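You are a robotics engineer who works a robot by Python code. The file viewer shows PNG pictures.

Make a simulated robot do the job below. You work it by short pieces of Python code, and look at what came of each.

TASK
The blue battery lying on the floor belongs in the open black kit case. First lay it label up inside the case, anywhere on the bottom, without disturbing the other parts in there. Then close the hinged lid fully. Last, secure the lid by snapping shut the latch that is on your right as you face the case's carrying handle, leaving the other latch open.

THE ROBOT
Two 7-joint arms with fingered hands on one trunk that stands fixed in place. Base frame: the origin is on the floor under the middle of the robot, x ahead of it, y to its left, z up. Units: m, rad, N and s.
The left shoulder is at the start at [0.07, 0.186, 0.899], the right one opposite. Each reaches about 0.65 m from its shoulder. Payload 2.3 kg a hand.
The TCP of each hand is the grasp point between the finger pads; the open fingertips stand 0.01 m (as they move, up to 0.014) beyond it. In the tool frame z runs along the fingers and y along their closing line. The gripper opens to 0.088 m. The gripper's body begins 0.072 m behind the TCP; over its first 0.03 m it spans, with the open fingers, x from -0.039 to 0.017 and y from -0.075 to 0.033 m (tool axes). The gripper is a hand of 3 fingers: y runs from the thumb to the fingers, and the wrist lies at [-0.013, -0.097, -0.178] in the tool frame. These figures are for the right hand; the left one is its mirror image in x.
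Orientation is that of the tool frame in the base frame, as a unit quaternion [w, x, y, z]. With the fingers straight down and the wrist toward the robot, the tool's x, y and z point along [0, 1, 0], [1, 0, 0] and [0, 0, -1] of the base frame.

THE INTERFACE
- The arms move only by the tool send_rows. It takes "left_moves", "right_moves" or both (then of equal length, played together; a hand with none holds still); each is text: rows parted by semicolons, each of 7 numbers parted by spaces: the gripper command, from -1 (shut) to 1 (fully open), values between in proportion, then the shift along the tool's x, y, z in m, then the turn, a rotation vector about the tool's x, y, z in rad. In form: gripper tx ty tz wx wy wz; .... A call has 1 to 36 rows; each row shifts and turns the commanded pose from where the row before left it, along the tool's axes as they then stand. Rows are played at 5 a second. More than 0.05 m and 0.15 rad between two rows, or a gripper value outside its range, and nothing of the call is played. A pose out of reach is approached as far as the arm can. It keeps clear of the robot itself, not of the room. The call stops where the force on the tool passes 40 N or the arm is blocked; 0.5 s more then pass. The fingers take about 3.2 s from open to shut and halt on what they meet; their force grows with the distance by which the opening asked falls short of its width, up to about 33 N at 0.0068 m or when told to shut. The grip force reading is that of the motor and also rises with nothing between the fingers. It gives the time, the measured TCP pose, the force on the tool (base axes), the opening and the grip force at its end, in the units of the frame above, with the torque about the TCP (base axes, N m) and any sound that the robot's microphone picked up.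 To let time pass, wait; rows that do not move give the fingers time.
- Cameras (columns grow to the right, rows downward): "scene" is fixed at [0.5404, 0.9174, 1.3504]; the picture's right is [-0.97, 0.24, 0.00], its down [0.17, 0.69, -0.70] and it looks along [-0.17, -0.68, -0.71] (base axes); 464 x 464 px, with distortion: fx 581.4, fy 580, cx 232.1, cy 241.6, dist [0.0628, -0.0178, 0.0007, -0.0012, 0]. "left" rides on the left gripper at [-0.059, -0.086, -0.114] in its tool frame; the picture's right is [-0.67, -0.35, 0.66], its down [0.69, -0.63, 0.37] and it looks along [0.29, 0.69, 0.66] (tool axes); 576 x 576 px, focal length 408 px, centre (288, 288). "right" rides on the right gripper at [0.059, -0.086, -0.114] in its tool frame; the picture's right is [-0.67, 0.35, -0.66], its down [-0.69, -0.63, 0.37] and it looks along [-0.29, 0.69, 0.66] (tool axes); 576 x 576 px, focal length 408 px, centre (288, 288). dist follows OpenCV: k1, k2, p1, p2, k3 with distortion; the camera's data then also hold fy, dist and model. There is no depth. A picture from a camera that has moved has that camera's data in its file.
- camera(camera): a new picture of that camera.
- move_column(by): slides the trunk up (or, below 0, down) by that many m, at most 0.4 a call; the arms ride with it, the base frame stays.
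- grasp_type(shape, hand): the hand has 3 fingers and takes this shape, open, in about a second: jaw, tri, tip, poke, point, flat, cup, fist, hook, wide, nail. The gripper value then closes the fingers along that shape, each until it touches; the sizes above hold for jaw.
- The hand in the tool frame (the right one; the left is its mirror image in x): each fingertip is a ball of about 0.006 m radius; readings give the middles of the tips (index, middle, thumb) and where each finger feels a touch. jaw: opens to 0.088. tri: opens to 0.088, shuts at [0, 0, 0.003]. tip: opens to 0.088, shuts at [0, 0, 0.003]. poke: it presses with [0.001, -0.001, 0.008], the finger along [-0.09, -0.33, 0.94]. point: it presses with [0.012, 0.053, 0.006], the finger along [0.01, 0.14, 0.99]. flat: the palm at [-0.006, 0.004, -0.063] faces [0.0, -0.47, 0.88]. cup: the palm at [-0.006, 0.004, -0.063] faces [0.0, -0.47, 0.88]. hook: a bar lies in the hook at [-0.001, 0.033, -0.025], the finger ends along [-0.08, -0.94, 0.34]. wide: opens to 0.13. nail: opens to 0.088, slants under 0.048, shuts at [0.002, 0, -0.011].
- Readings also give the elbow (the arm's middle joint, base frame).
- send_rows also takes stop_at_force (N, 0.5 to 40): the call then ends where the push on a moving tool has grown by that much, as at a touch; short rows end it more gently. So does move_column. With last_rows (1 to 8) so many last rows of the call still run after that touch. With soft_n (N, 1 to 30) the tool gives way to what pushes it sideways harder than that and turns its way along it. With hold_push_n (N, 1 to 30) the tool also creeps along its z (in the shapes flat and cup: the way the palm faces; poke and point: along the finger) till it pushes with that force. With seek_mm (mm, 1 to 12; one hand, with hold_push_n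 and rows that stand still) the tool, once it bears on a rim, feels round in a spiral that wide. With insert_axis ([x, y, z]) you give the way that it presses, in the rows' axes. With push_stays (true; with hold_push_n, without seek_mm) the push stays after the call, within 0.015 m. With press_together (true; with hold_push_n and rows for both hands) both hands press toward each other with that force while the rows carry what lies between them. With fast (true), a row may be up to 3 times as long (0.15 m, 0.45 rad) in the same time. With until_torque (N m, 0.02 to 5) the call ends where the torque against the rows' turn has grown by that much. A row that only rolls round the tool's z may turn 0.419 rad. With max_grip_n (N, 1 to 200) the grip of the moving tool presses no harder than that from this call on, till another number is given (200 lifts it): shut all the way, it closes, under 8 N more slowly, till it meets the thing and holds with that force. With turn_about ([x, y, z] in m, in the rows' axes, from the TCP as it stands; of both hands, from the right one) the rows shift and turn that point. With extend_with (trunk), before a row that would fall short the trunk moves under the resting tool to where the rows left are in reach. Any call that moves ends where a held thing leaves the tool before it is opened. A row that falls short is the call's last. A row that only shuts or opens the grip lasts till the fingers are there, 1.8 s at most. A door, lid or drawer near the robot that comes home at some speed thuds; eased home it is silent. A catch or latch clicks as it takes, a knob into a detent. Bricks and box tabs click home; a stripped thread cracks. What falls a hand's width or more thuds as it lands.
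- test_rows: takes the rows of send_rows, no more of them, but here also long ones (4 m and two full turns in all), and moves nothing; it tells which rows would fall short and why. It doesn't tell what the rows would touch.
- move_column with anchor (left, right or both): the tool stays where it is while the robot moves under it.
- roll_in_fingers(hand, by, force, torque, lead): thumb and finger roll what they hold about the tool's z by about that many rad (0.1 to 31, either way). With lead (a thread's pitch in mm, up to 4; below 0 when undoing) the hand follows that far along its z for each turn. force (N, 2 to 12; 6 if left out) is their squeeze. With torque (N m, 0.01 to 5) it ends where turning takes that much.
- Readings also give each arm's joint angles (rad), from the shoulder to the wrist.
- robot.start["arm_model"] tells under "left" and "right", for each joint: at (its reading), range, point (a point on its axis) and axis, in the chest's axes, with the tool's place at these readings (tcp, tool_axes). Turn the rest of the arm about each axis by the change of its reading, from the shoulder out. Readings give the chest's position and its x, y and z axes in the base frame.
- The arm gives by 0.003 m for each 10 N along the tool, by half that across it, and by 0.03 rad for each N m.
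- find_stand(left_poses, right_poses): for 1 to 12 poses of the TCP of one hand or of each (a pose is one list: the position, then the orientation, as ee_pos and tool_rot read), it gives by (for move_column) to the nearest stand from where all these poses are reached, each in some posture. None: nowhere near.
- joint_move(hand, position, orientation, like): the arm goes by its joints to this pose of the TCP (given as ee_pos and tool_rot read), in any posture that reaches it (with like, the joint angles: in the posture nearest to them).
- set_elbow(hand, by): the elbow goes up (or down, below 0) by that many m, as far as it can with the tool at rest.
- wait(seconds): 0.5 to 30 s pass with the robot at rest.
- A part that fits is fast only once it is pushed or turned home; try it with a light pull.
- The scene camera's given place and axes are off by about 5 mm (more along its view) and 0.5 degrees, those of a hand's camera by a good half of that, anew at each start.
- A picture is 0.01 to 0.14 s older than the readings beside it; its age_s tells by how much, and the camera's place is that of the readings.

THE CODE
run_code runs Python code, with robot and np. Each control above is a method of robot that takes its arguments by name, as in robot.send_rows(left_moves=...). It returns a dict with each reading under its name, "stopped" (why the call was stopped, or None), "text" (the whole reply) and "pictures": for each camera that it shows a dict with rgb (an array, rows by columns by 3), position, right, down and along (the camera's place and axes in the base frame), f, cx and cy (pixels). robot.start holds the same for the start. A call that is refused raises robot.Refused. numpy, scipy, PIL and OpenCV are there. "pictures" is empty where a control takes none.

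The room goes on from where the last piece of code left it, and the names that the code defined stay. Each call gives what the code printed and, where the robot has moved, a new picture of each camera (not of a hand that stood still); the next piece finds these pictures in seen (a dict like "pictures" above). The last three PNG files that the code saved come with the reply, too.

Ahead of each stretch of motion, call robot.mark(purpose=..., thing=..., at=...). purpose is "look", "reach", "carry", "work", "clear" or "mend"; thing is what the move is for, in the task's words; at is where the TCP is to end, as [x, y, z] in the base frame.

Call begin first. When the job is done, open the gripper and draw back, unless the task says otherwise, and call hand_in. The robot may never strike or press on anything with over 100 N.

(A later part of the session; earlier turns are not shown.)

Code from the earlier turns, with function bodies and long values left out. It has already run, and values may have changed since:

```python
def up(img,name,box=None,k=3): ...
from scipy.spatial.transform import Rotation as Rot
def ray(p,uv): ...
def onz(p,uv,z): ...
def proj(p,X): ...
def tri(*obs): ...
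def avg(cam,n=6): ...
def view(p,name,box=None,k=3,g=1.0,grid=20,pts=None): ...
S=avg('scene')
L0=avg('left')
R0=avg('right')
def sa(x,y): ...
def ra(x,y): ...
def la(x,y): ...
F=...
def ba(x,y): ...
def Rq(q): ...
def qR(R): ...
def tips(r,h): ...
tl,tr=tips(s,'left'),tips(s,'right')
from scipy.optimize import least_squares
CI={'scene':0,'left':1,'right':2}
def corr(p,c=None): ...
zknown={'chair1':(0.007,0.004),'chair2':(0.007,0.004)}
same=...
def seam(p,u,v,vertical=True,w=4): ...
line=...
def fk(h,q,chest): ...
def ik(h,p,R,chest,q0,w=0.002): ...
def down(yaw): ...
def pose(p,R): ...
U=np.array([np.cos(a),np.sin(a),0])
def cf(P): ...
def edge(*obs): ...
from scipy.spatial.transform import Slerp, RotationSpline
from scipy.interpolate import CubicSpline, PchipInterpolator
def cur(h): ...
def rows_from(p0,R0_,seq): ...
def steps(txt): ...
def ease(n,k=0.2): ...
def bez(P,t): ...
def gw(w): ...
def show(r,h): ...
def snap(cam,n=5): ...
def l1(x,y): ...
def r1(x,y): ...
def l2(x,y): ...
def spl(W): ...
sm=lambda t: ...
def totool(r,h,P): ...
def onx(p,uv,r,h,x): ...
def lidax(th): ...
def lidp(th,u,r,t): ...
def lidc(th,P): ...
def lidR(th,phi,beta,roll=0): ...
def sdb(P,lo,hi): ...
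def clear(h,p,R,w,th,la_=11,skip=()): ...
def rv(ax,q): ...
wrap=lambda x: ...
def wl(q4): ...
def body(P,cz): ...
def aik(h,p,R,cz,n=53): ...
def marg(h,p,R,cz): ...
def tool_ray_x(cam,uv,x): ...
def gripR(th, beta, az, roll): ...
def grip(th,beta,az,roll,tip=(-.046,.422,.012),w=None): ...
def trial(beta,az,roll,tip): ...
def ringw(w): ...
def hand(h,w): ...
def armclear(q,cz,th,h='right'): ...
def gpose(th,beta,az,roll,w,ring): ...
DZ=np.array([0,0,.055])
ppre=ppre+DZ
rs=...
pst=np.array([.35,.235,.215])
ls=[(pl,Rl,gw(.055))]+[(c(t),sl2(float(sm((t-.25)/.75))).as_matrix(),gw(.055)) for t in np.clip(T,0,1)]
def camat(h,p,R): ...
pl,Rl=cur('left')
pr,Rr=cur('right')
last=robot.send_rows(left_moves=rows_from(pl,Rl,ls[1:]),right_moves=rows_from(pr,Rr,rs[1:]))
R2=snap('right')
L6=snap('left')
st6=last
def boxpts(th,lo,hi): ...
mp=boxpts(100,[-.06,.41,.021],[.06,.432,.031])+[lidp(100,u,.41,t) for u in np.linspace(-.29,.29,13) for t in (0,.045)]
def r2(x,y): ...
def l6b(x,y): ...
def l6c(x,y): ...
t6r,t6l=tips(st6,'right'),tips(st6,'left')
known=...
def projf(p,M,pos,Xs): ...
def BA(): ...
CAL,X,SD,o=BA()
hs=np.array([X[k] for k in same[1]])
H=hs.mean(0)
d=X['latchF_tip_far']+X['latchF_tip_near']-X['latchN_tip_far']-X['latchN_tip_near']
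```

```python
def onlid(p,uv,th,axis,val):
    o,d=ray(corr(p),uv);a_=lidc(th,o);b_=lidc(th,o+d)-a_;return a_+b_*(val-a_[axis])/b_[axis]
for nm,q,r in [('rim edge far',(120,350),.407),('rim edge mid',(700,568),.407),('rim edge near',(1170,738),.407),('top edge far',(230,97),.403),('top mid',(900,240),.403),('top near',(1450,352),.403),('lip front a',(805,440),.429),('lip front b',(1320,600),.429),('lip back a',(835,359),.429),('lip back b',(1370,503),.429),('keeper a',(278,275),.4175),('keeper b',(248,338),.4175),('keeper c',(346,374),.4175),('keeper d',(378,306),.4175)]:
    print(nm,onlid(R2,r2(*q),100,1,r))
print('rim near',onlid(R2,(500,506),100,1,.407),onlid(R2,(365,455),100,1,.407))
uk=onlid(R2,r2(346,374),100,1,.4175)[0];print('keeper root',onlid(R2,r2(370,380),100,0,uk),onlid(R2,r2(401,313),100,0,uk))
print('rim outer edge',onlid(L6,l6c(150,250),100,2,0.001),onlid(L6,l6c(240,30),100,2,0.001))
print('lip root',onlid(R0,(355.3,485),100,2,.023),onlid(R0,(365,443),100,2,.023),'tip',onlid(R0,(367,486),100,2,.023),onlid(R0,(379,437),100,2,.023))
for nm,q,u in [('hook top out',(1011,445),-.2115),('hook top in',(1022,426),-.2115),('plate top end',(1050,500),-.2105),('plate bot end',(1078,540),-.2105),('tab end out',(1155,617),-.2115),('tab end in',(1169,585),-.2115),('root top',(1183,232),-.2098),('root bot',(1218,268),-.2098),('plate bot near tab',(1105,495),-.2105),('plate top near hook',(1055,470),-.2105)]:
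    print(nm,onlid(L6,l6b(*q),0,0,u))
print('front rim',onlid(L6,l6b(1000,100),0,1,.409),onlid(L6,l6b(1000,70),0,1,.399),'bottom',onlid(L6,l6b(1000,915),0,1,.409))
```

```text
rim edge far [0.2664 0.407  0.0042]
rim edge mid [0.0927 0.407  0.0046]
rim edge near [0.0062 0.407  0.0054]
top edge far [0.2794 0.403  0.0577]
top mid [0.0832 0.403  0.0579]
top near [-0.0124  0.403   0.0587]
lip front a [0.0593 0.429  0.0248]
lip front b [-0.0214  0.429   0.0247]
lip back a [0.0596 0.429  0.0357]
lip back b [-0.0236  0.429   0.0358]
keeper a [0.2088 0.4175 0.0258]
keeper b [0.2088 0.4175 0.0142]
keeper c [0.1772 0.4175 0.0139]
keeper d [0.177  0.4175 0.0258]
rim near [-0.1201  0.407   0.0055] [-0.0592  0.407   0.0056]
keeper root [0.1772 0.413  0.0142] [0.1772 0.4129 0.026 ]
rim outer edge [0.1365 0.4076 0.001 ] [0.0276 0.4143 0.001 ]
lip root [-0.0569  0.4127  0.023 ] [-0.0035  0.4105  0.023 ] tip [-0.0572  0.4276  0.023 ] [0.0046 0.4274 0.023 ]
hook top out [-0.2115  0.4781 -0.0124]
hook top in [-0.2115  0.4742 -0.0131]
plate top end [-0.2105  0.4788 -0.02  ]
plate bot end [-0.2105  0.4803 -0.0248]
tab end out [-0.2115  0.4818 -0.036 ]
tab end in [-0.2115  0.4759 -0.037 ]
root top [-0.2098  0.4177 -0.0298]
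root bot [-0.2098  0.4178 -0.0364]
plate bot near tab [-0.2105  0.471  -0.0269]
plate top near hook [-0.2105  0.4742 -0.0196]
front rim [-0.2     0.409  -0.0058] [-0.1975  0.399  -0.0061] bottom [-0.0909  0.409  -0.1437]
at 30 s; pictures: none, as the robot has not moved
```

```python
TH0=101.5;LP=np.array([0.420,-0.033])
def sdr(P,lo,hi,r): return sdb(P,np.array(lo)+r,np.array(hi)-r)-r
def hand(h,w,m=9):
    y=w/2+0.0062;f=lambda a_,b_:a_+(b_-a_)*(w-.031)/.056
    tt=np.array([0,-y-.0005,.002]);ip=ringw(w)
    iD,iP,mD,mP=[.005,f(.028,.045),-.008],[.006,f(.033,.037),-.029],[-.0105,f(.033,.055),-.010],[-.013,f(.045,.052),-.034]
    segs=[('thumb',tt,ip,.006,.007),('thumb2',ip,[0,-.035,-.04],.007,.009),('thumb3',[0,-.035,-.04],[.005,-.024,-.075],.011,.015),
     ('index',[.005,y,.003],iD,.006,.006),('index2',iD,iP,.006,.008),('index3',iP,[.005,.025,-.063],.008,.01),
     ('middle',[-.0092,y,.003],mD,.006,.0065),('middle2',mD,mP,.0065,.008),('middle3',mP,[-.015,.03,-.072],.008,.01),
     ('palm',[-.004,.012,-.078],[-.006,-.025,-.105],.018,.022),('cuff',[-.013,-.05,-.118],[-.013,-.097,-.178],.033,.028),('cam',[.062,-.092,-.12],[.064,-.096,-.124],.022,.022)]
    t=np.linspace(0,1,m)
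    return np.repeat([s_[0] for s_ in segs],m),np.vstack([np.outer(1-t,s_[1])+np.outer(t,s_[2]) for s_ in segs])*([1,1,1] if h=='right' else [-1,1,1]),np.concatenate([s_[3]*(1-t)+s_[4]*t for s_ in segs])
def dists(h,p,R,w,th,la_=10.5):
    n,Q,rad=hand(h,w);W=p+Q@R.T;Ld=lidc(th,W);C=lidc(0,W)
    ca,sa_=np.cos(np.radians(la_)),np.sin(np.radians(la_));d=C[:,1:]-LP;La=np.stack([C[:,0],d@[ca,sa_],d@[-sa_,ca]],1)
    D={'lid':np.maximum(sdr(Ld,[-.287,.008,-.03],[.287,.411,.0475],.006),-.006-Ld[:,2]),'lip':sdr(Ld,[-.059,.40,.0135],[.059,.429,.0245],.001),'keeper':sdb(Ld,[-.209,.41,.003],[-.175,.4175,.015]),
       'base':sdb(C,[-.287,.008,-.148],[.287,.41,-.006]),'handle':sdb(C,[-.08,.41,-.066],[.08,.458,-.049]),
       'latch':sdb(La,[-.2105,0,-.003],[-.1725,.061,.003]),'tab':sdb(La,[-.2115,.0545,-.0145],[-.1715,.0605,.01]),'floor':W[:,2]}
    return n,{k:v-rad for k,v in D.items()}
def dmin(nD,parts=None,objs=None,notparts=(),notobjs=()):
    n,D=nD;m=np.ones(len(n),bool) if parts is None else np.isin(n,parts);m&=~np.isin(n,notparts)
    b=min((v[m].min(),k,n[m][v[m].argmin()]) for k,v in D.items() if (objs is None or k in objs) and k not in notobjs);return round(float(b[0]),4),b[1],str(b[2])
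from scipy.optimize import brentq
def lipgrip(th,beta,az,w,ref='thumb',gap=0.0,utip=-.045,rt=.4215,rm=.4215):
    ttip=np.array([0,-w/2-.0067,.002]);tc=(ttip+2*ringw(w))/3;mt=np.array([-.0092,w/2+.0062,.003]);rh,t_=lidax(th)
    roll=brentq(lambda r:(gripR(th,beta,az,r)@(mt-tc))@rh-(rm-rt),-60,40);R=gripR(th,beta,az,roll)
    def P(t): return lidp(th,utip-(R@ttip)@U,rt-(R@tc)@rh,t)
    def g(t,parts):
        n,D=dists('right',P(t),R,w,th);return D['lip'][np.isin(n,parts)].min()
    t0=-(R@ttip)@t_;tt=brentq(lambda t:g(t,['thumb','thumb2']),t0-.03,t0+.012)
    t1=-(R@mt)@t_;tm=brentq(lambda t:g(t,['middle','index']),t1+.025,t1+.06)
    t={'thumb':tt-gap,'middle':tm+gap}[ref] if isinstance(ref,str) else tm+(tt-tm)*ref
    return P(t),R,roll,tt-tm
for th,beta,az,w in [(TH0,20,30,.03),(TH0,25,30,.03),(85,35,30,.03),(85,40,30,.03),(85,45,30,.03),(0,50,0,.03),(0,50,0,.036),(0,55,0,.036),(0,55,0,.042),(0,55,-4,.042),(0,55,-8,.042),(0,52,3,.036),(0,60,-4,.042)]:
    p,R,roll,play=lipgrip(th,beta,az,w);nD=dists('right',p,R,w,th)
    print(th,beta,az,w,'roll %.1f play %.4f'%(roll,play),'marg %.2f'%marg('right',p,R,.445),'wr',lidc(th,p+R@[-.013,-.097,-.178]).round(3),[dmin(nD,pp,['lid','keeper'])[0] for pp in (['thumb'],['thumb2','thumb3'],['middle','middle2'],['cuff'])],'tip',lidc(th,p+R@[0,-w/2-.0067,.002]).round(4))
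```

```text
101.5 20 30 0.03 roll -31.8 play 0.0098 marg 0.77 wr [-0.228  0.487  0.011] [-0.0001, 0.0058, 0.0051, 0.0211] tip [-0.045   0.4169  0.0075]
101.5 25 30 0.03 roll -34.2 play 0.0067 marg 0.67 wr [-0.227  0.485  0.028] [-0.0, 0.0058, 0.0046, 0.0213] tip [-0.045   0.417   0.0068]
85 35 30 0.03 roll -38.4 play -0.0011 marg 0.83 wr [-0.221  0.48   0.06 ] [0.0003, 0.0056, 0.0045, 0.0202] tip [-0.045   0.4173  0.004 ]
85 40 30 0.03 roll -40.1 play -0.0051 marg 0.84 wr [-0.216  0.477  0.076] [0.0005, 0.0055, 0.0045, 0.0209] tip [-0.045   0.4175  0.0025]
85 45 30 0.03 roll -41.5 play -0.0095 marg 0.85 wr [-0.21   0.473  0.09 ] [0.0007, 0.0054, 0.0045, 0.0219] tip [-0.045   0.4177  0.0005]
0 50 0 0.03 roll -11.5 play -0.0022 marg 0.20 wr [-0.216  0.402  0.093] [0.0031, -0.0007, 0.0045, -0.0038] tip [-0.045   0.4222  0.0007]
0 50 0 0.036 roll -10.3 play -0.0000 marg 0.19 wr [-0.214  0.403  0.093] [0.0032, -0.0003, 0.0045, -0.0037] tip [-0.045   0.422  -0.0009]
0 55 0 0.036 roll -10.3 play -0.0065 marg 0.19 wr [-0.205  0.403  0.104] [0.0032, -0.0003, 0.0045, 0.0013] tip [-0.045   0.422  -0.0039]
0 55 0 0.042 roll -9.3 play -0.0056 marg 0.18 wr [-0.203  0.404  0.103] [0.0033, 0.0001, 0.0045, 0.0004] tip [-0.045   0.4219 -0.0064]
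0 55 -4 0.042 roll -5.3 play -0.0059 marg 0.22 wr [-0.203  0.395  0.102] [0.003, -0.0015, 0.0038, -0.0006] tip [-0.045   0.4225 -0.0065]
0 55 -8 0.042 roll -1.3 play -0.0065 marg 0.26 wr [-0.201  0.387  0.101] [0.0027, -0.0032, 0.0027, -0.0015] tip [-0.045   0.423  -0.0068]
0 52 3 0.036 roll -13.2 play -0.0025 marg 0.16 wr [-0.211  0.41   0.098] [0.0034, 0.001, 0.0045, -0.0002] tip [-0.045   0.4216 -0.002 ]
0 60 -4 0.042 roll -5.2 play -0.0151 marg 0.21 wr [-0.193  0.396  0.111] [0.003, -0.0014, 0.0028, 0.0015] tip [-0.045   0.4224 -0.0115]
at 30 s; pictures: none, as the robot has not moved
```

```python
W_=.033
SCH=np.array([(0,51,3,-.051),(12,50,3,-.051),(35,45,10,-.050),(60,40,19,-.049),(84,33,26,-.048),(TH0,18,28,-.047)])
sch=PchipInterpolator(SCH[:,0],SCH[:,1:])
def LG(th,ref='thumb',gap=0,**k):
    b,a_,ut=sch(np.clip(th,0,TH0));rt=.4215+.002*a_/28
    return lipgrip(th,b,a_,W_,ref,gap,ut,rt=rt,rm=.4215)
def armclear(q,cz,th,h='right'):
    J=fk(h,q,np.array([.002,0,cz]))[2];t=np.linspace(0,1,14)[:,None]
    W=np.vstack([J[1]*(1-t)+J[3]*t,J[3]*(1-t)+J[5]*t]);rad=np.r_[np.full(14,.038),np.linspace(.036,.026,14)]
    return min((sdr(lidc(th,W),[-.287,.008,-.006],[.287,.411,.0475],.008)-rad).min(),(sdb(W,[0.05,-1,0],[.17,-.525,1.5])-rad).min()),J[3]
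for th in (TH0,95,90,84,75,65,55,45,35,25,12,0):
    p,R,roll,play=LG(th);nD=dists('right',p,R,W_,th);r_=aik('right',p,R,.445)
    Qs=r_[0][r_[1]>0.0];cl=sorted([armclear(q[:7],.445,th) for q in Qs],key=lambda c:c[1][2])
    print(th,'roll %.0f play %.4f marg %.2f'%(roll,play,r_[1].max()),dmin(nD,notobjs=['lip']),[(c[1].round(2).tolist(),round(float(c[0]),3)) for c in cl[len(cl)//4::max(1,len(cl)//4)]+cl[-1:]])
pg,Rg,_,_=LG(TH0,0.5);ppre=pg+lidax(TH0)[0]*.035
pr,Rr=cur('right');print(pr,ppre,pg,np.degrees(Rot.from_matrix(Rr.T@Rg).magnitude()))
print(dmin(dists('right',pr-[0,0,.0585],Rr,.066,TH0)))
q=np.array(last['right_joint angles']);print(armclear(q,.445,TH0))
q,e=ik('right',pg,Rg,np.array([.002,0,.445]),q);print(q,armclear(q,.445,TH0))
dz=np.array([0,0,.055])
sq=[(ppre+dz,Rg,0)]+[(LG(th)[0]+dz,LG(th)[1],0) for th in (TH0,92,84,75,65,55,45,35,25,12,4,0,-1,-2,-3)]
print(len(sq),robot.test_rows(right_moves=rows_from(pr,Rr,sq))['text'])
```

```text
101.5 roll -25 play 0.0162 marg 0.82 (0.002, 'lid', 'thumb') [([0.14, -0.4, 0.49], -0.003), ([0.13, -0.4, 0.51], 0.005), ([0.12, -0.39, 0.54], 0.017), ([0.15, -0.29, 0.63], 0.048), ([0.16, -0.28, 0.63], 0.048)]
95 roll -28 play 0.0126 marg 0.82 (0.0021, 'lid', 'thumb') [([0.29, -0.25, 0.49], 0.005), ([0.12, -0.4, 0.51], 0.005), ([0.27, -0.22, 0.55], 0.024), ([0.15, -0.27, 0.65], 0.046), ([0.15, -0.27, 0.65], 0.046)]
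90 roll -30 play 0.0098 marg 0.82 (0.0023, 'lid', 'thumb') [([0.29, -0.22, 0.49], -0.003), ([0.13, -0.4, 0.52], 0.004), ([0.27, -0.19, 0.55], 0.019), ([0.15, -0.24, 0.65], 0.043), ([0.15, -0.24, 0.65], 0.043)]
84 roll -30 play 0.0076 marg 0.83 (0.0025, 'lid', 'thumb') [([0.15, -0.4, 0.5], 0.0), ([0.13, -0.39, 0.52], 0.009), ([0.11, -0.38, 0.56], 0.019), ([0.14, -0.23, 0.66], 0.04), ([0.14, -0.23, 0.66], 0.04)]
75 roll -30 play 0.0065 marg 0.73 (0.0028, 'lid', 'thumb') [([0.17, -0.39, 0.5], 0.013), ([0.15, -0.38, 0.53], 0.019), ([0.13, -0.38, 0.56], 0.026), ([0.13, -0.18, 0.67], 0.035)]
65 roll -27 play 0.0065 marg 0.57 (0.0031, 'lid', 'thumb') [([0.19, -0.37, 0.51], 0.022), ([0.18, -0.36, 0.54], 0.026), ([0.15, -0.35, 0.59], 0.029), ([0.13, -0.12, 0.66], 0.029)]
55 roll -25 play 0.0069 marg 0.50 (0.0035, 'lid', 'thumb') [([0.23, -0.33, 0.51], 0.022), ([0.21, -0.33, 0.55], 0.024), ([0.18, -0.3, 0.61], 0.024), ([0.14, -0.19, 0.66], 0.024), ([0.14, -0.19, 0.66], 0.024)]
45 roll -22 play 0.0064 marg 0.51 (0.0011, 'lid', 'cuff') [([0.27, -0.29, 0.47], 0.019), ([0.25, -0.29, 0.54], 0.02), ([0.21, -0.25, 0.61], 0.02), ([0.16, -0.13, 0.65], 0.02), ([0.17, -0.16, 0.65], 0.02)]
35 roll -19 play 0.0054 marg 0.61 (-0.0008, 'lid', 'cuff') [([0.29, -0.24, 0.39], 0.015), ([0.28, -0.24, 0.51], 0.018), ([0.26, -0.21, 0.58], 0.018), ([0.21, -0.13, 0.62], 0.018), ([0.19, -0.1, 0.62], 0.018)]
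25 roll -16 play 0.0040 marg 0.57 (-0.0011, 'lid', 'cuff') [([0.26, -0.18, 0.31], -0.005), ([0.29, -0.21, 0.41], 0.02), ([0.29, -0.18, 0.52], 0.02), ([0.25, -0.11, 0.57], 0.019), ([0.23, -0.09, 0.58], 0.019)]
12 roll -14 play 0.0022 marg 0.42 (0.0008, 'lid', 'cuff') [([0.23, -0.15, 0.29], 0.018), ([0.27, -0.17, 0.34], 0.025), ([0.29, -0.13, 0.46], 0.025), ([0.27, -0.09, 0.49], 0.024)]
0 roll -14 play 0.0013 marg 0.18 (0.001, 'lid', 'thumb3') [([0.21, -0.1, 0.29], 0.027), ([0.23, -0.11, 0.3], 0.027), ([0.25, -0.11, 0.32], 0.027), ([0.26, -0.1, 0.36], 0.027), ([0.27, -0.09, 0.38], 0.027)]
[ 0.4901 -0.4599  0.6252] [ 0.4963 -0.4613  0.5953] [ 0.4966 -0.4543  0.561 ] 43.62419369873918
(0.0017, 'lid', 'middle')
(np.float64(0.029542111823443802), array([ 0.1458, -0.3788,  0.5432]))
[ 2.5573  1.2536  1.088   1.2203  1.4352  0.8937 -1.6951] (np.float64(0.007081453209833114), array([ 0.1274, -0.3967,  0.5151]))
16 every row is in reach
right fingertips at the last pose, as now bent (base frame): [[0.553, 0.089, 0.223], [0.555, 0.076, 0.227], [0.491, 0.07, 0.178]]
at 30 s; pictures: scene
```

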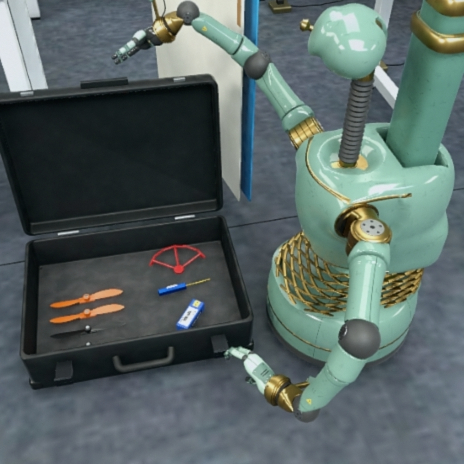

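```python
SCH=np.array([(0,51,4,-.051),(12,50,4.5,-.051),(35,47,11,-.050),(60,42,20,-.049),(84,34,27,-.048),(TH0,18,28,-.047)])
sch=PchipInterpolator(SCH[:,0],SCH[:,1:])
ths=(TH0,92,84,75,65,55,45,35,25,12,4,2,0,-1,-2,-3,-4)
G=[LG(th)[:2] for th in ths]
pl,Rl=cur('left')
for d in (0,.025,.04):
    dz=np.array([0,0,d])
    sq=[(pg+[0,0,.025]+dz,Rg,0)]+[(p+dz,R,0) for p,R in G]
    print(d,robot.test_rows(right_moves=rows_from(pr,Rr,sq))['text'].split('\n')[0])
    R=lidR(0,58,36)
    sq=[(lidp(0,-.19,r,t)-R@[0,-.023,.002]+dz,R,0) for r,t in [(.495,-.05),(.475,-.05),(.475,0),(.43,.015)]]
    print('  latch',robot.test_rows(left_moves=rows_from(pl,Rl,sq))['text'].split('\n')[0])
for d in (.035,.04,.044):
    p1=pr-[0,0,d];sl=Slerp([0,1],Rot.from_matrix([Rr,Rg]))
    print(d,[dmin(dists('right',p1+(pg+lidax(TH0)[0]*.016-p1)*t,sl(t).as_matrix(),.066-.02*t,TH0))[0] for t in np.linspace(0,1,7)])
```

```text
0 right hand would fall short: row 13, 14, 15, 16, 17, 18 (row 13: the arm would meet the robot's body; short by 0.004 m and 0.0 rad; no clear posture reaches the last pose from here; with extend_with the robot looks for a place from which the rows are in reach)
  latch every row is in reach
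0.025 right hand would fall short: row 15, 16, 17, 18 (row 15: the arm would meet the robot's body; short by 0.007 m and 0.017 rad; the last pose is in reach with the trunk moved by -0.05 m; with extend_with the robot looks for a place from which the rows are in reach)
  latch every row is in reach
0.04 right hand would fall short: row 16, 17, 18 (row 16: the arm would meet the robot's body; short by 0.004 m and 0.017 rad; the last pose is in reach with the trunk moved by -0.05 m; with extend_with the robot looks for a place from which the rows are in reach)
  latch every row is in reach
0.035 [0.0141, 0.0164, 0.0183, 0.0199, 0.0212, 0.0188, 0.0144]
0.04 [0.01, 0.0129, 0.0155, 0.0178, 0.0197, 0.0183, 0.0144]
0.044 [0.007, 0.0103, 0.0134, 0.0161, 0.0185, 0.018, 0.0144]
at 30 s; pictures: scene
```

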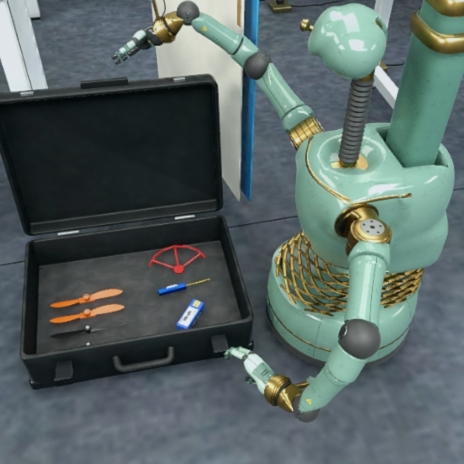

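```python
robot.mark(purpose='reach',thing='hinged lid',at=pg.round(3).tolist())
last=robot.move_column(by=-0.043);print(last['stopped'],last['right_ee_pos'],last['right_contact_force'],last['chest position'],last['right_elbow'])
R3=snap('right',3);L7=snap('left',3);st7=last
pr,Rr=cur('right');sl=Slerp([0,1],Rot.from_matrix([Rr,Rg]));ppre=pg+lidax(TH0)[0]*.014
seq=[(pr+(ppre-pr)*t,sl(min(t,1)).as_matrix(),gw(.066+(W_-.066)*t)) for t in ease(7,.2)]
rw=rows_from(pr,Rr,seq);print(steps(rw),[dmin(dists('right',p,R,(g+1)*.044,TH0)) for p,R,g in seq])
last=robot.send_rows(right_moves=rw);show(last,'right')
R4=snap('right');S4=snap('scene');st8=last
def model(th): return boxpts(th,[-.059,.411,.0135],[.059,.429,.0245])+[lidp(th,u,.407,t) for u in np.linspace(-.28,.28,15) for t in (-.006,.047)]
view(R4,'a.png',None,2,0.55,40,proj(corr(R4),np.vstack([model(TH0),tips(last,'right')])))
view(S4,'b.png',(70,20,300,130),6,0.6,20)
print(armclear(np.array(last['right_joint angles']),last['chest position'][2],TH0),lidc(TH0,tips(last,'right')))
```

```text
None [0.4906, -0.4593, 0.5837] [-0.3, -1.1, 0.3] [0.001, 0.0007, 0.4569] [0.1484, -0.3768, 0.5537]
(7, np.float64(0.0018), np.float64(0.1266)) [(0.0099, 'lid', 'middle'), (0.0124, 'lid', 'middle'), (0.0145, 'lid', 'middle'), (0.0161, 'lid', 'middle'), (0.0159, 'lip', 'thumb'), (0.0111, 'lip', 'thumb'), (0.0089, 'lip', 'thumb')]
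stopped: None
t: 33.2
right_ee_pos: [0.4945, -0.4561, 0.5737]
right_tool_rot: [-0.091, 0.829, 0.198, 0.515]
right_contact_force: [-0.3, 0.8, 1.0]
right_ft_torque: [-0.01, -0.01, 0.02]
right_width: 0.0322
right_finger_force: 0.1
right_shape: jaw
right_fingertips: [[0.0048, 0.0225, 0.0027], [-0.0096, 0.0234, 0.0038], [0.0, -0.0231, 0.0036]]
right_joint angles: [2.574, 1.269, 1.103, 1.234, 1.421, 0.916, -1.691]
right_elbow: [0.1236, -0.3985, 0.5249]
right joints allow a turn about the tool's z of: [0.698, -0.524]
trunk travel left (down, up): [-0.014, 0.826]
chest position: [0.0009, 0.0007, 0.457]
chest axes: [[1.0, 0.0, -0.0034], [0.0, 1.0, 0.0005], [0.0034, -0.0005, 1.0]]
(np.float64(0.02045343059575315), array([ 0.1243, -0.398 ,  0.5256])) [[-0.0257  0.4459  0.0357]
 [-0.0299  0.4337  0.0422]
 [-0.0476  0.4311 -0.0017]]
at 33 s; pictures: scene, right, left, a.png, b.png
```

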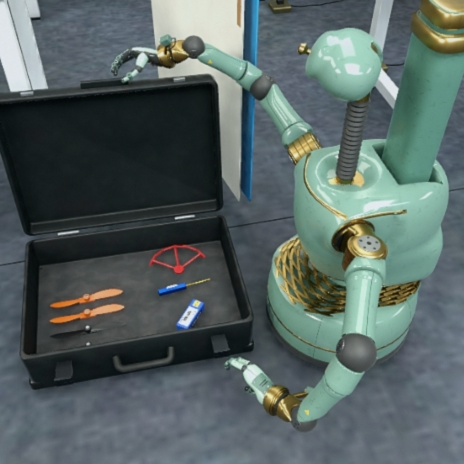

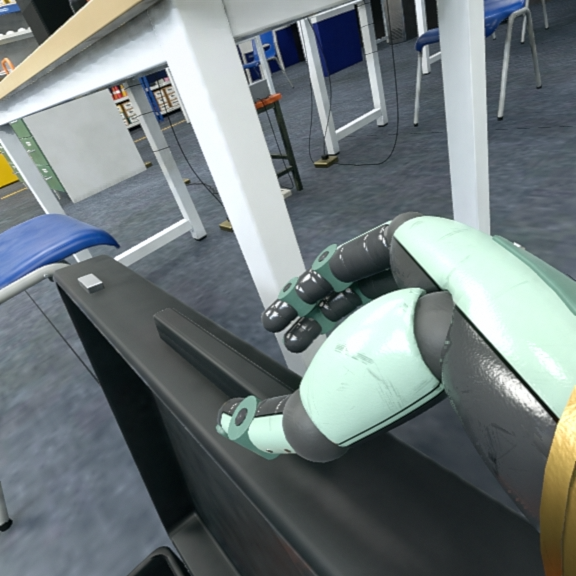

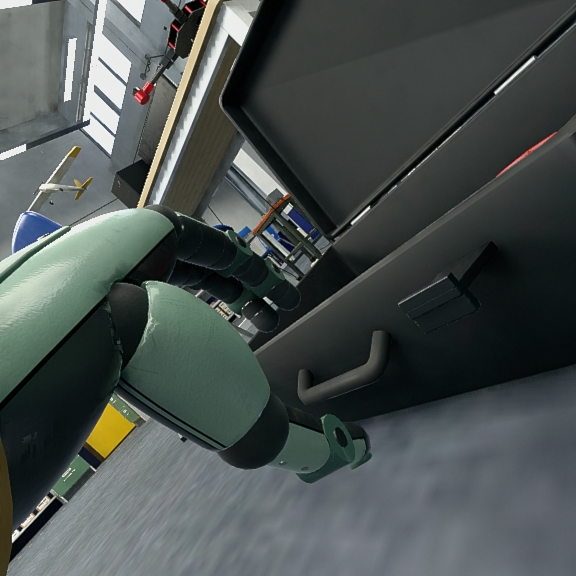

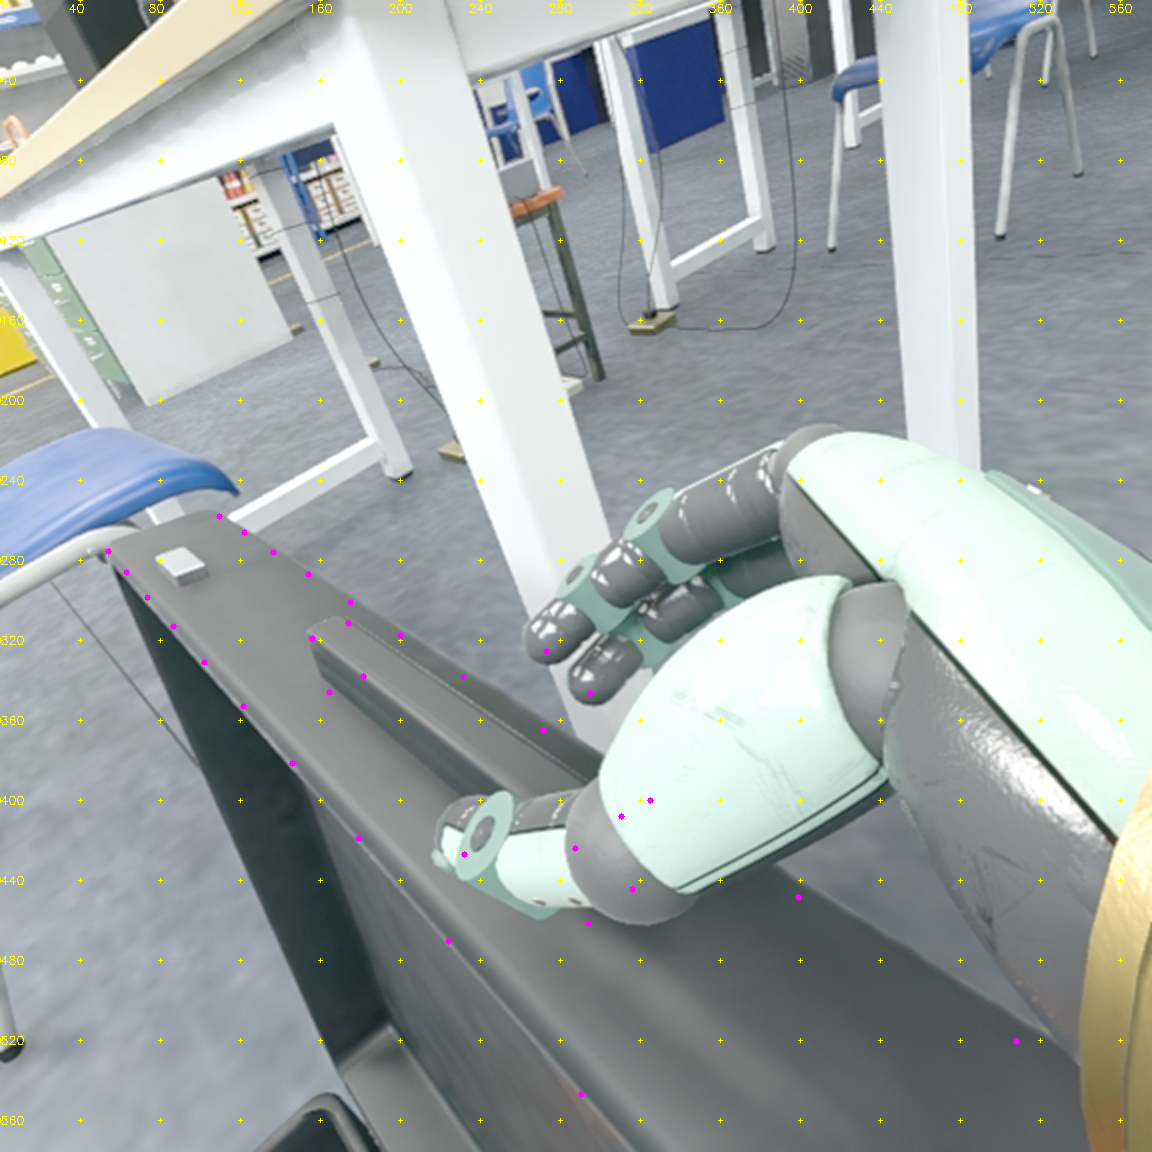

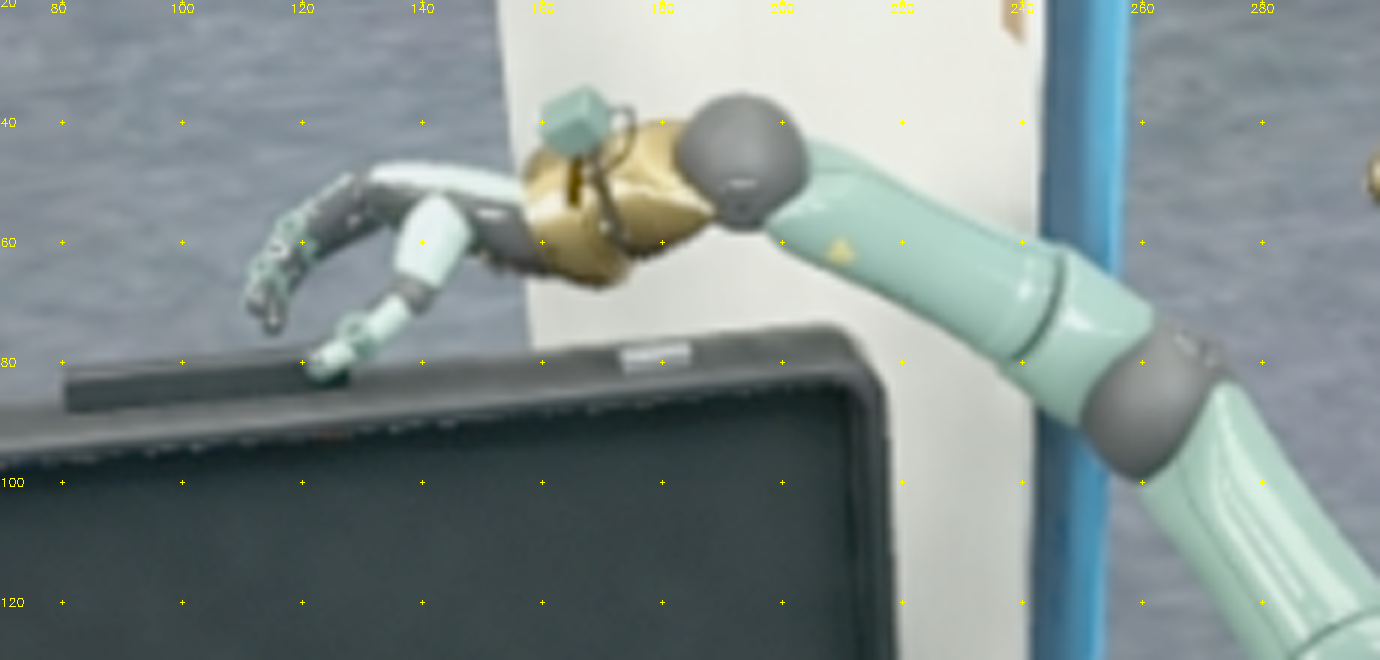

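```python
last=robot.set_elbow(hand='right',by=0.07);print(last['stopped'],last['right_elbow'],last['right_joint angles'],lidc(TH0,tips(last,'right')))
pr,Rr=cur('right');sl=Slerp([0,1],Rot.from_matrix([Rr,Rg]))
pg2=LG(TH0,'middle',.004)[0]
seq=[(pr+(pg2-pr)*t,sl(t).as_matrix(),gw(W_)) for t in (.35,.7,1)]
last=robot.send_rows(right_moves=rows_from(pr,Rr,seq),stop_at_force=4);show(last,'right')
print(armclear(np.array(last['right_joint angles']),last['chest position'][2],TH0),lidc(TH0,tips(last,'right')))
R5=snap('right');st9=last
view(R5,'a.png',(100,240,400,500),4,0.5,20,proj(corr(R5),np.vstack([model(TH0),tips(last,'right')])))
```

```text
None [0.1082, -0.3894, 0.5598] [2.962, 1.114, 0.426, 1.223, 1.747, 0.688, -1.717] [[-0.0259  0.4459  0.0353]
 [-0.0301  0.4337  0.0418]
 [-0.0482  0.4311 -0.002 ]]
stopped: None
t: 35.5
right_ee_pos: [0.4967, -0.4499, 0.5625]
right_tool_rot: [-0.088, 0.83, 0.2, 0.513]
right_contact_force: [-0.2, -0.4, 1.3]
right_ft_torque: [0.04, 0.0, 0.01]
right_width: 0.0323
right_finger_force: 0.0
right_shape: jaw
right_fingertips: [[0.0048, 0.0225, 0.0027], [-0.0096, 0.0234, 0.0038], [0.001, -0.0222, 0.0027]]
right_touch: [-, -, [-0.0033, -0.024, 0.0102]]
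right_joint angles: [2.93, 1.166, 0.492, 1.295, 1.595, 0.707, -1.614]
right_elbow: [0.1119, -0.3932, 0.5504]
right joints allow a turn about the tool's z of: [0.698, -0.524]
trunk travel left (down, up): [-0.014, 0.826]
chest position: [0.0007, 0.0005, 0.4556]
chest axes: [[1.0, -0.0002, -0.0028], [0.0002, 1.0, 0.0003], [0.0028, -0.0003, 1.0]]
(np.float64(0.024675764332170284), array([ 0.1092, -0.3917,  0.5494])) [[-0.0237  0.4338  0.0317]
 [-0.0279  0.4216  0.0383]
 [-0.0456  0.4202 -0.005 ]]
at 36 s; pictures: scene, right, a.png
```

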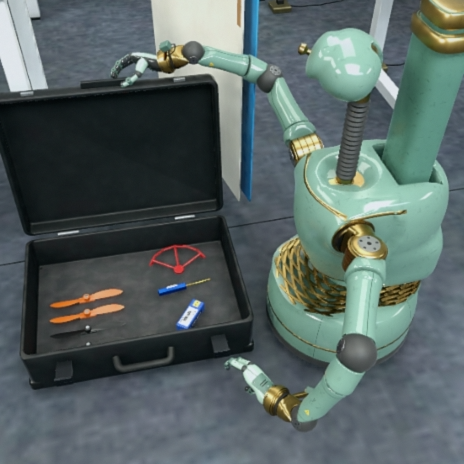

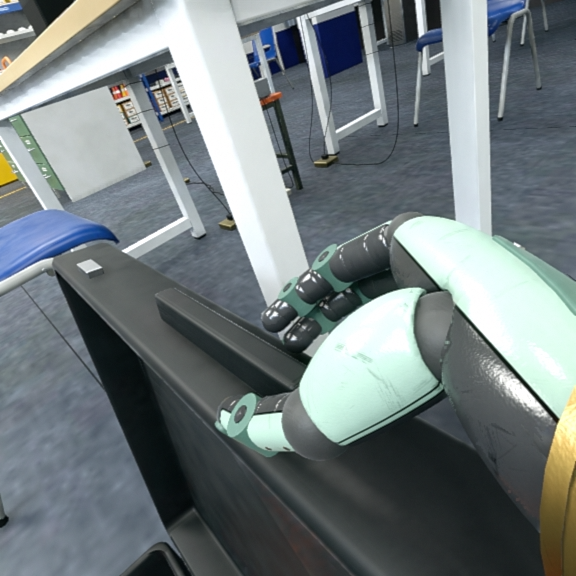

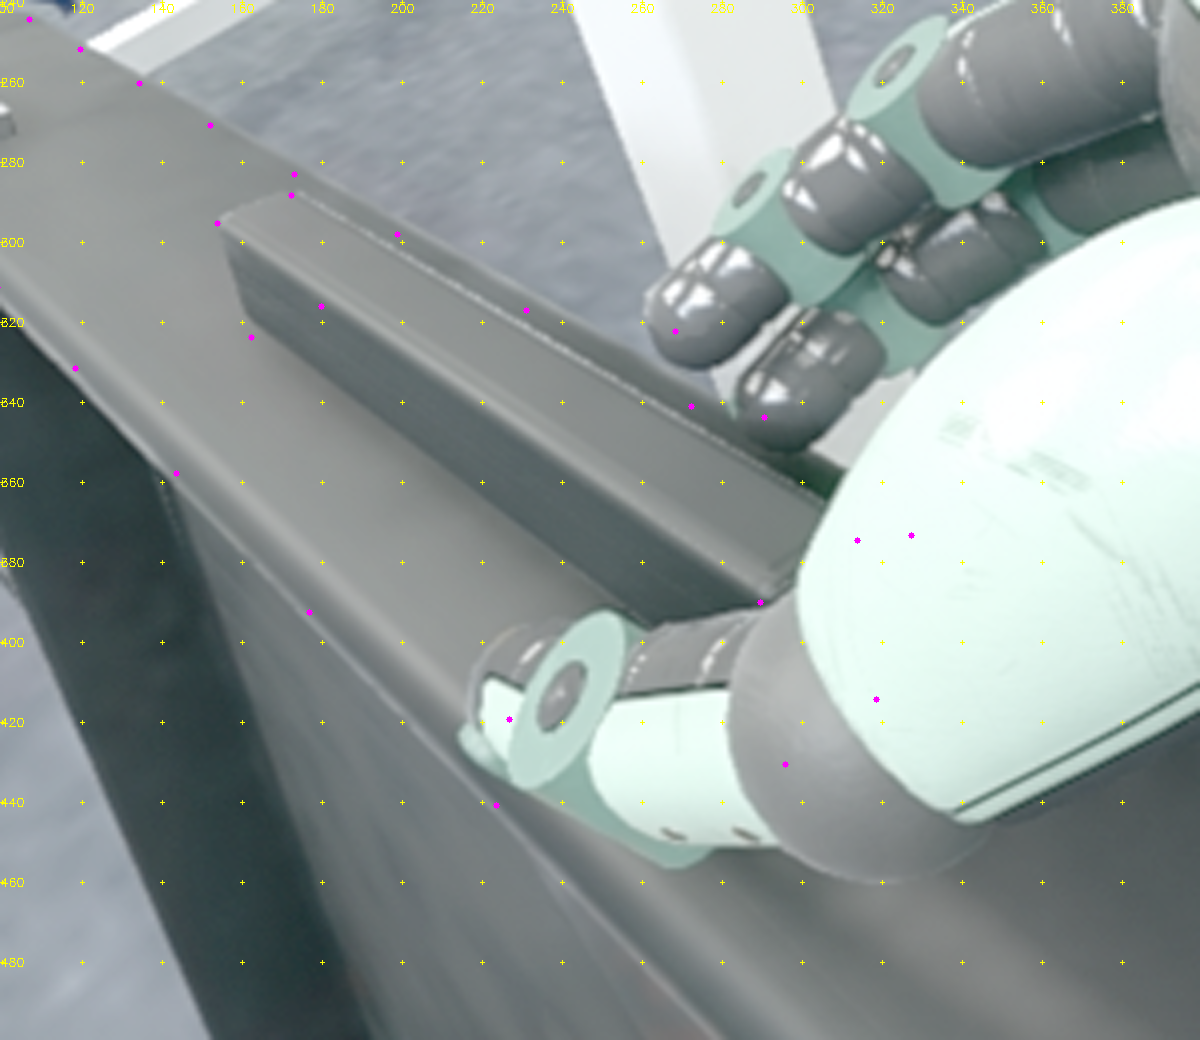

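```python
pr,Rr=cur('right');print('touch',lidc(TH0,pr+Rr@[-0.0033,-0.024,0.0102]))
SCH=np.array([(0,51,4,-.051),(12,50,4.5,-.051),(35,47,11,-.050),(60,42.5,19,-.049),(84,35.5,25,-.048),(94,28,27,-.047),(TH0,18,28,-.046)])
sch=PchipInterpolator(SCH[:,0],SCH[:,1:])
def LG(th,ref='thumb',gap=0,dr=0):
    b,a_,ut=sch(np.clip(th,0,TH0));rt=.422+.0035*a_/28
    return lipgrip(th,b,a_,W_,ref,gap,ut,rt=rt+dr,rm=.422+dr)
ths=TH0-np.cumsum([.7,1.3,1.9,2.4,2.8,3,3,3,3,3,3.2,3.2,3.2,3.2,3.2,3.2,3,2.5,1.8,.9])
seq=[];q=np.array(last['right_joint angles']);ch=np.array(last['chest position'])
for th in ths:
    p,R,roll,play=LG(th,float(np.interp(th,[60,80,TH0],[1,.5,.3])));seq.append((p,R,gw(W_)))
    q,e=ik('right',p,R,ch,q);print(round(th,1),round(play,4),lidc(th,p+np.array(last['right_fingertips'])@R.T)[1:].round(4).tolist(),q.round(2),round(armclear(q,ch[2],th)[0],3))
rw=rows_from(pr,Rr,seq);print(steps(rw));print(robot.test_rows(right_moves=rw)['text'])
```

```text
touch [-0.042   0.4123 -0.0068]
100.8 0.0174 [[-0.0266, 0.4214, 0.0389], [-0.0447, 0.4215, -0.0043]] [ 2.89  1.15  0.51  1.27  1.64  0.7  -1.63] 0.023
99.5 0.0165 [[-0.0252, 0.4214, 0.0389], [-0.0449, 0.4216, -0.0036]] [ 2.9   1.16  0.52  1.29  1.65  0.69 -1.66] 0.021
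97.6 0.0151 [[-0.0234, 0.4214, 0.0388], [-0.0451, 0.4217, -0.0027]] [ 2.9   1.16  0.53  1.32  1.66  0.67 -1.69] 0.02
95.2 0.0132 [[-0.0215, 0.4214, 0.0384], [-0.0454, 0.4217, -0.0018]] [ 2.9   1.17  0.54  1.37  1.65  0.65 -1.71] 0.018
92.4 0.0115 [[-0.0198, 0.4214, 0.0379], [-0.0458, 0.4219, -0.0011]] [ 2.91  1.16  0.55  1.43  1.63  0.63 -1.7 ] 0.017
89.4 0.01 [[-0.0185, 0.4214, 0.0373], [-0.0461, 0.422, -0.0005]] [ 2.92  1.15  0.54  1.49  1.58  0.61 -1.66] 0.016
86.4 0.0089 [[-0.0175, 0.4214, 0.0368], [-0.0464, 0.4221, -0.0]] [ 2.92  1.13  0.54  1.56  1.52  0.58 -1.6 ] 0.018
83.4 0.0082 [[-0.0168, 0.4214, 0.0364], [-0.0467, 0.4222, 0.0003]] [ 2.92  1.1   0.54  1.63  1.43  0.57 -1.5 ] 0.021
80.4 0.0078 [[-0.0163, 0.4214, 0.036], [-0.0468, 0.4223, 0.0005]] [ 2.91  1.06  0.55  1.69  1.33  0.57 -1.39] 0.024
77.4 0.0075 [[-0.0159, 0.4215, 0.036], [-0.047, 0.4223, 0.001]] [ 2.89  1.03  0.57  1.75  1.23  0.59 -1.28] 0.028
74.2 0.0073 [[-0.0156, 0.4215, 0.036], [-0.0471, 0.4224, 0.0015]] [ 2.85  0.99  0.6   1.81  1.12  0.61 -1.17] 0.032
71.0 0.0073 [[-0.0153, 0.4215, 0.0361], [-0.0473, 0.4225, 0.0019]] [ 2.81  0.94  0.64  1.86  1.02  0.65 -1.07] 0.033
67.8 0.007 [[-0.015, 0.4215, 0.0363], [-0.0474, 0.4226, 0.0024]] [ 2.77  0.89  0.67  1.9   0.94  0.69 -0.98] 0.032
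64.6 0.0066 [[-0.0148, 0.4215, 0.0364], [-0.0475, 0.4226, 0.0029]] [ 2.73  0.83  0.71  1.94  0.86  0.74 -0.9 ] 0.032
61.4 0.0062 [[-0.0146, 0.4215, 0.0366], [-0.0477, 0.4227, 0.0034]] [ 2.68  0.77  0.74  1.97  0.8   0.79 -0.83] 0.031
58.2 0.0058 [[-0.0145, 0.4215, 0.0364], [-0.0478, 0.4228, 0.0035]] [ 2.63  0.7   0.76  1.99  0.75  0.84 -0.77] 0.03
55.2 0.0055 [[-0.0144, 0.4215, 0.036], [-0.0479, 0.4228, 0.0034]] [ 2.59  0.63  0.79  2.    0.7   0.89 -0.72] 0.029
52.7 0.0052 [[-0.0143, 0.4215, 0.0358], [-0.048, 0.4229, 0.0034]] [ 2.55  0.58  0.8   2.    0.67  0.94 -0.68] 0.028
50.9 0.0051 [[-0.0142, 0.4215, 0.0356], [-0.0481, 0.4229, 0.0033]] [ 2.52  0.53  0.81  2.    0.65  0.96 -0.66] 0.027
50.0 0.005 [[-0.0142, 0.4215, 0.0355], [-0.0481, 0.423, 0.0033]] [ 2.51  0.51  0.82  2.    0.64  0.98 -0.65] 0.027
(20, np.float64(0.0238), np.float64(0.0648))
every row is in reach
right fingertips at the last pose, as now bent (base frame): [[0.535, -0.096, 0.502], [0.534, -0.108, 0.494], [0.502, -0.082, 0.474]]
at 36 s; pictures: scene
```

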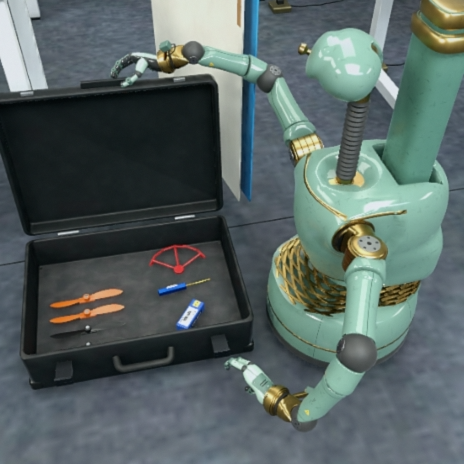

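```python
robot.mark(purpose='work',thing='hinged lid',at=LG(0)[0].round(3).tolist())
last=robot.send_rows(right_moves=rw);show(last,'right')
R6=snap('right');S5=snap('scene');st10=last
print(armclear(np.array(last['right_joint angles']),last['chest position'][2],50),lidc(50,tips(last,'right')))
view(R6,'a.png',(0,140,450,576),3,0.5,20,proj(corr(R6),np.vstack([model(50),tips(last,'right')])))
view(S5,'b.png',(0,60,330,300),4,0.6,20,proj(corr(S5),model(50)))
```

```text
stopped: None
t: 40.0
right_ee_pos: [0.5156, -0.0915, 0.4861]
right_tool_rot: [0.081, 0.73, 0.541, 0.411]
right_contact_force: [-1.9, 1.8, -0.9]
right_ft_torque: [-0.03, -0.01, -0.06]
right_width: 0.0321
right_finger_force: 0.1
right_shape: jaw
right_fingertips: [[0.0046, 0.0219, 0.0039], [-0.0085, 0.0227, 0.0034], [-0.0001, -0.0241, 0.0032]]
right_touch: [-, -, [-0.0025, -0.025, -0.0158]]
right_joint angles: [2.405, 0.59, 0.955, 2.023, 0.623, 1.07, -0.75]
right_elbow: [0.2126, -0.2993, 0.5974]
right joints allow a turn about the tool's z of: [2.443, -2.967]
trunk travel left (down, up): [-0.014, 0.826]
chest position: [0.0022, 0.0002, 0.4584]
chest axes: [[1.0, 0.0, -0.0038], [0.0, 1.0, -0.0018], [0.0038, 0.0018, 1.0]]
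(np.float64(0.028843172028907047), array([ 0.2127, -0.2973,  0.5986])) [[-0.0137  0.4329  0.0289]
 [-0.0141  0.4208  0.034 ]
 [-0.0483  0.4199  0.0011]]
at 40 s; pictures: scene, right, a.png, b.png
```

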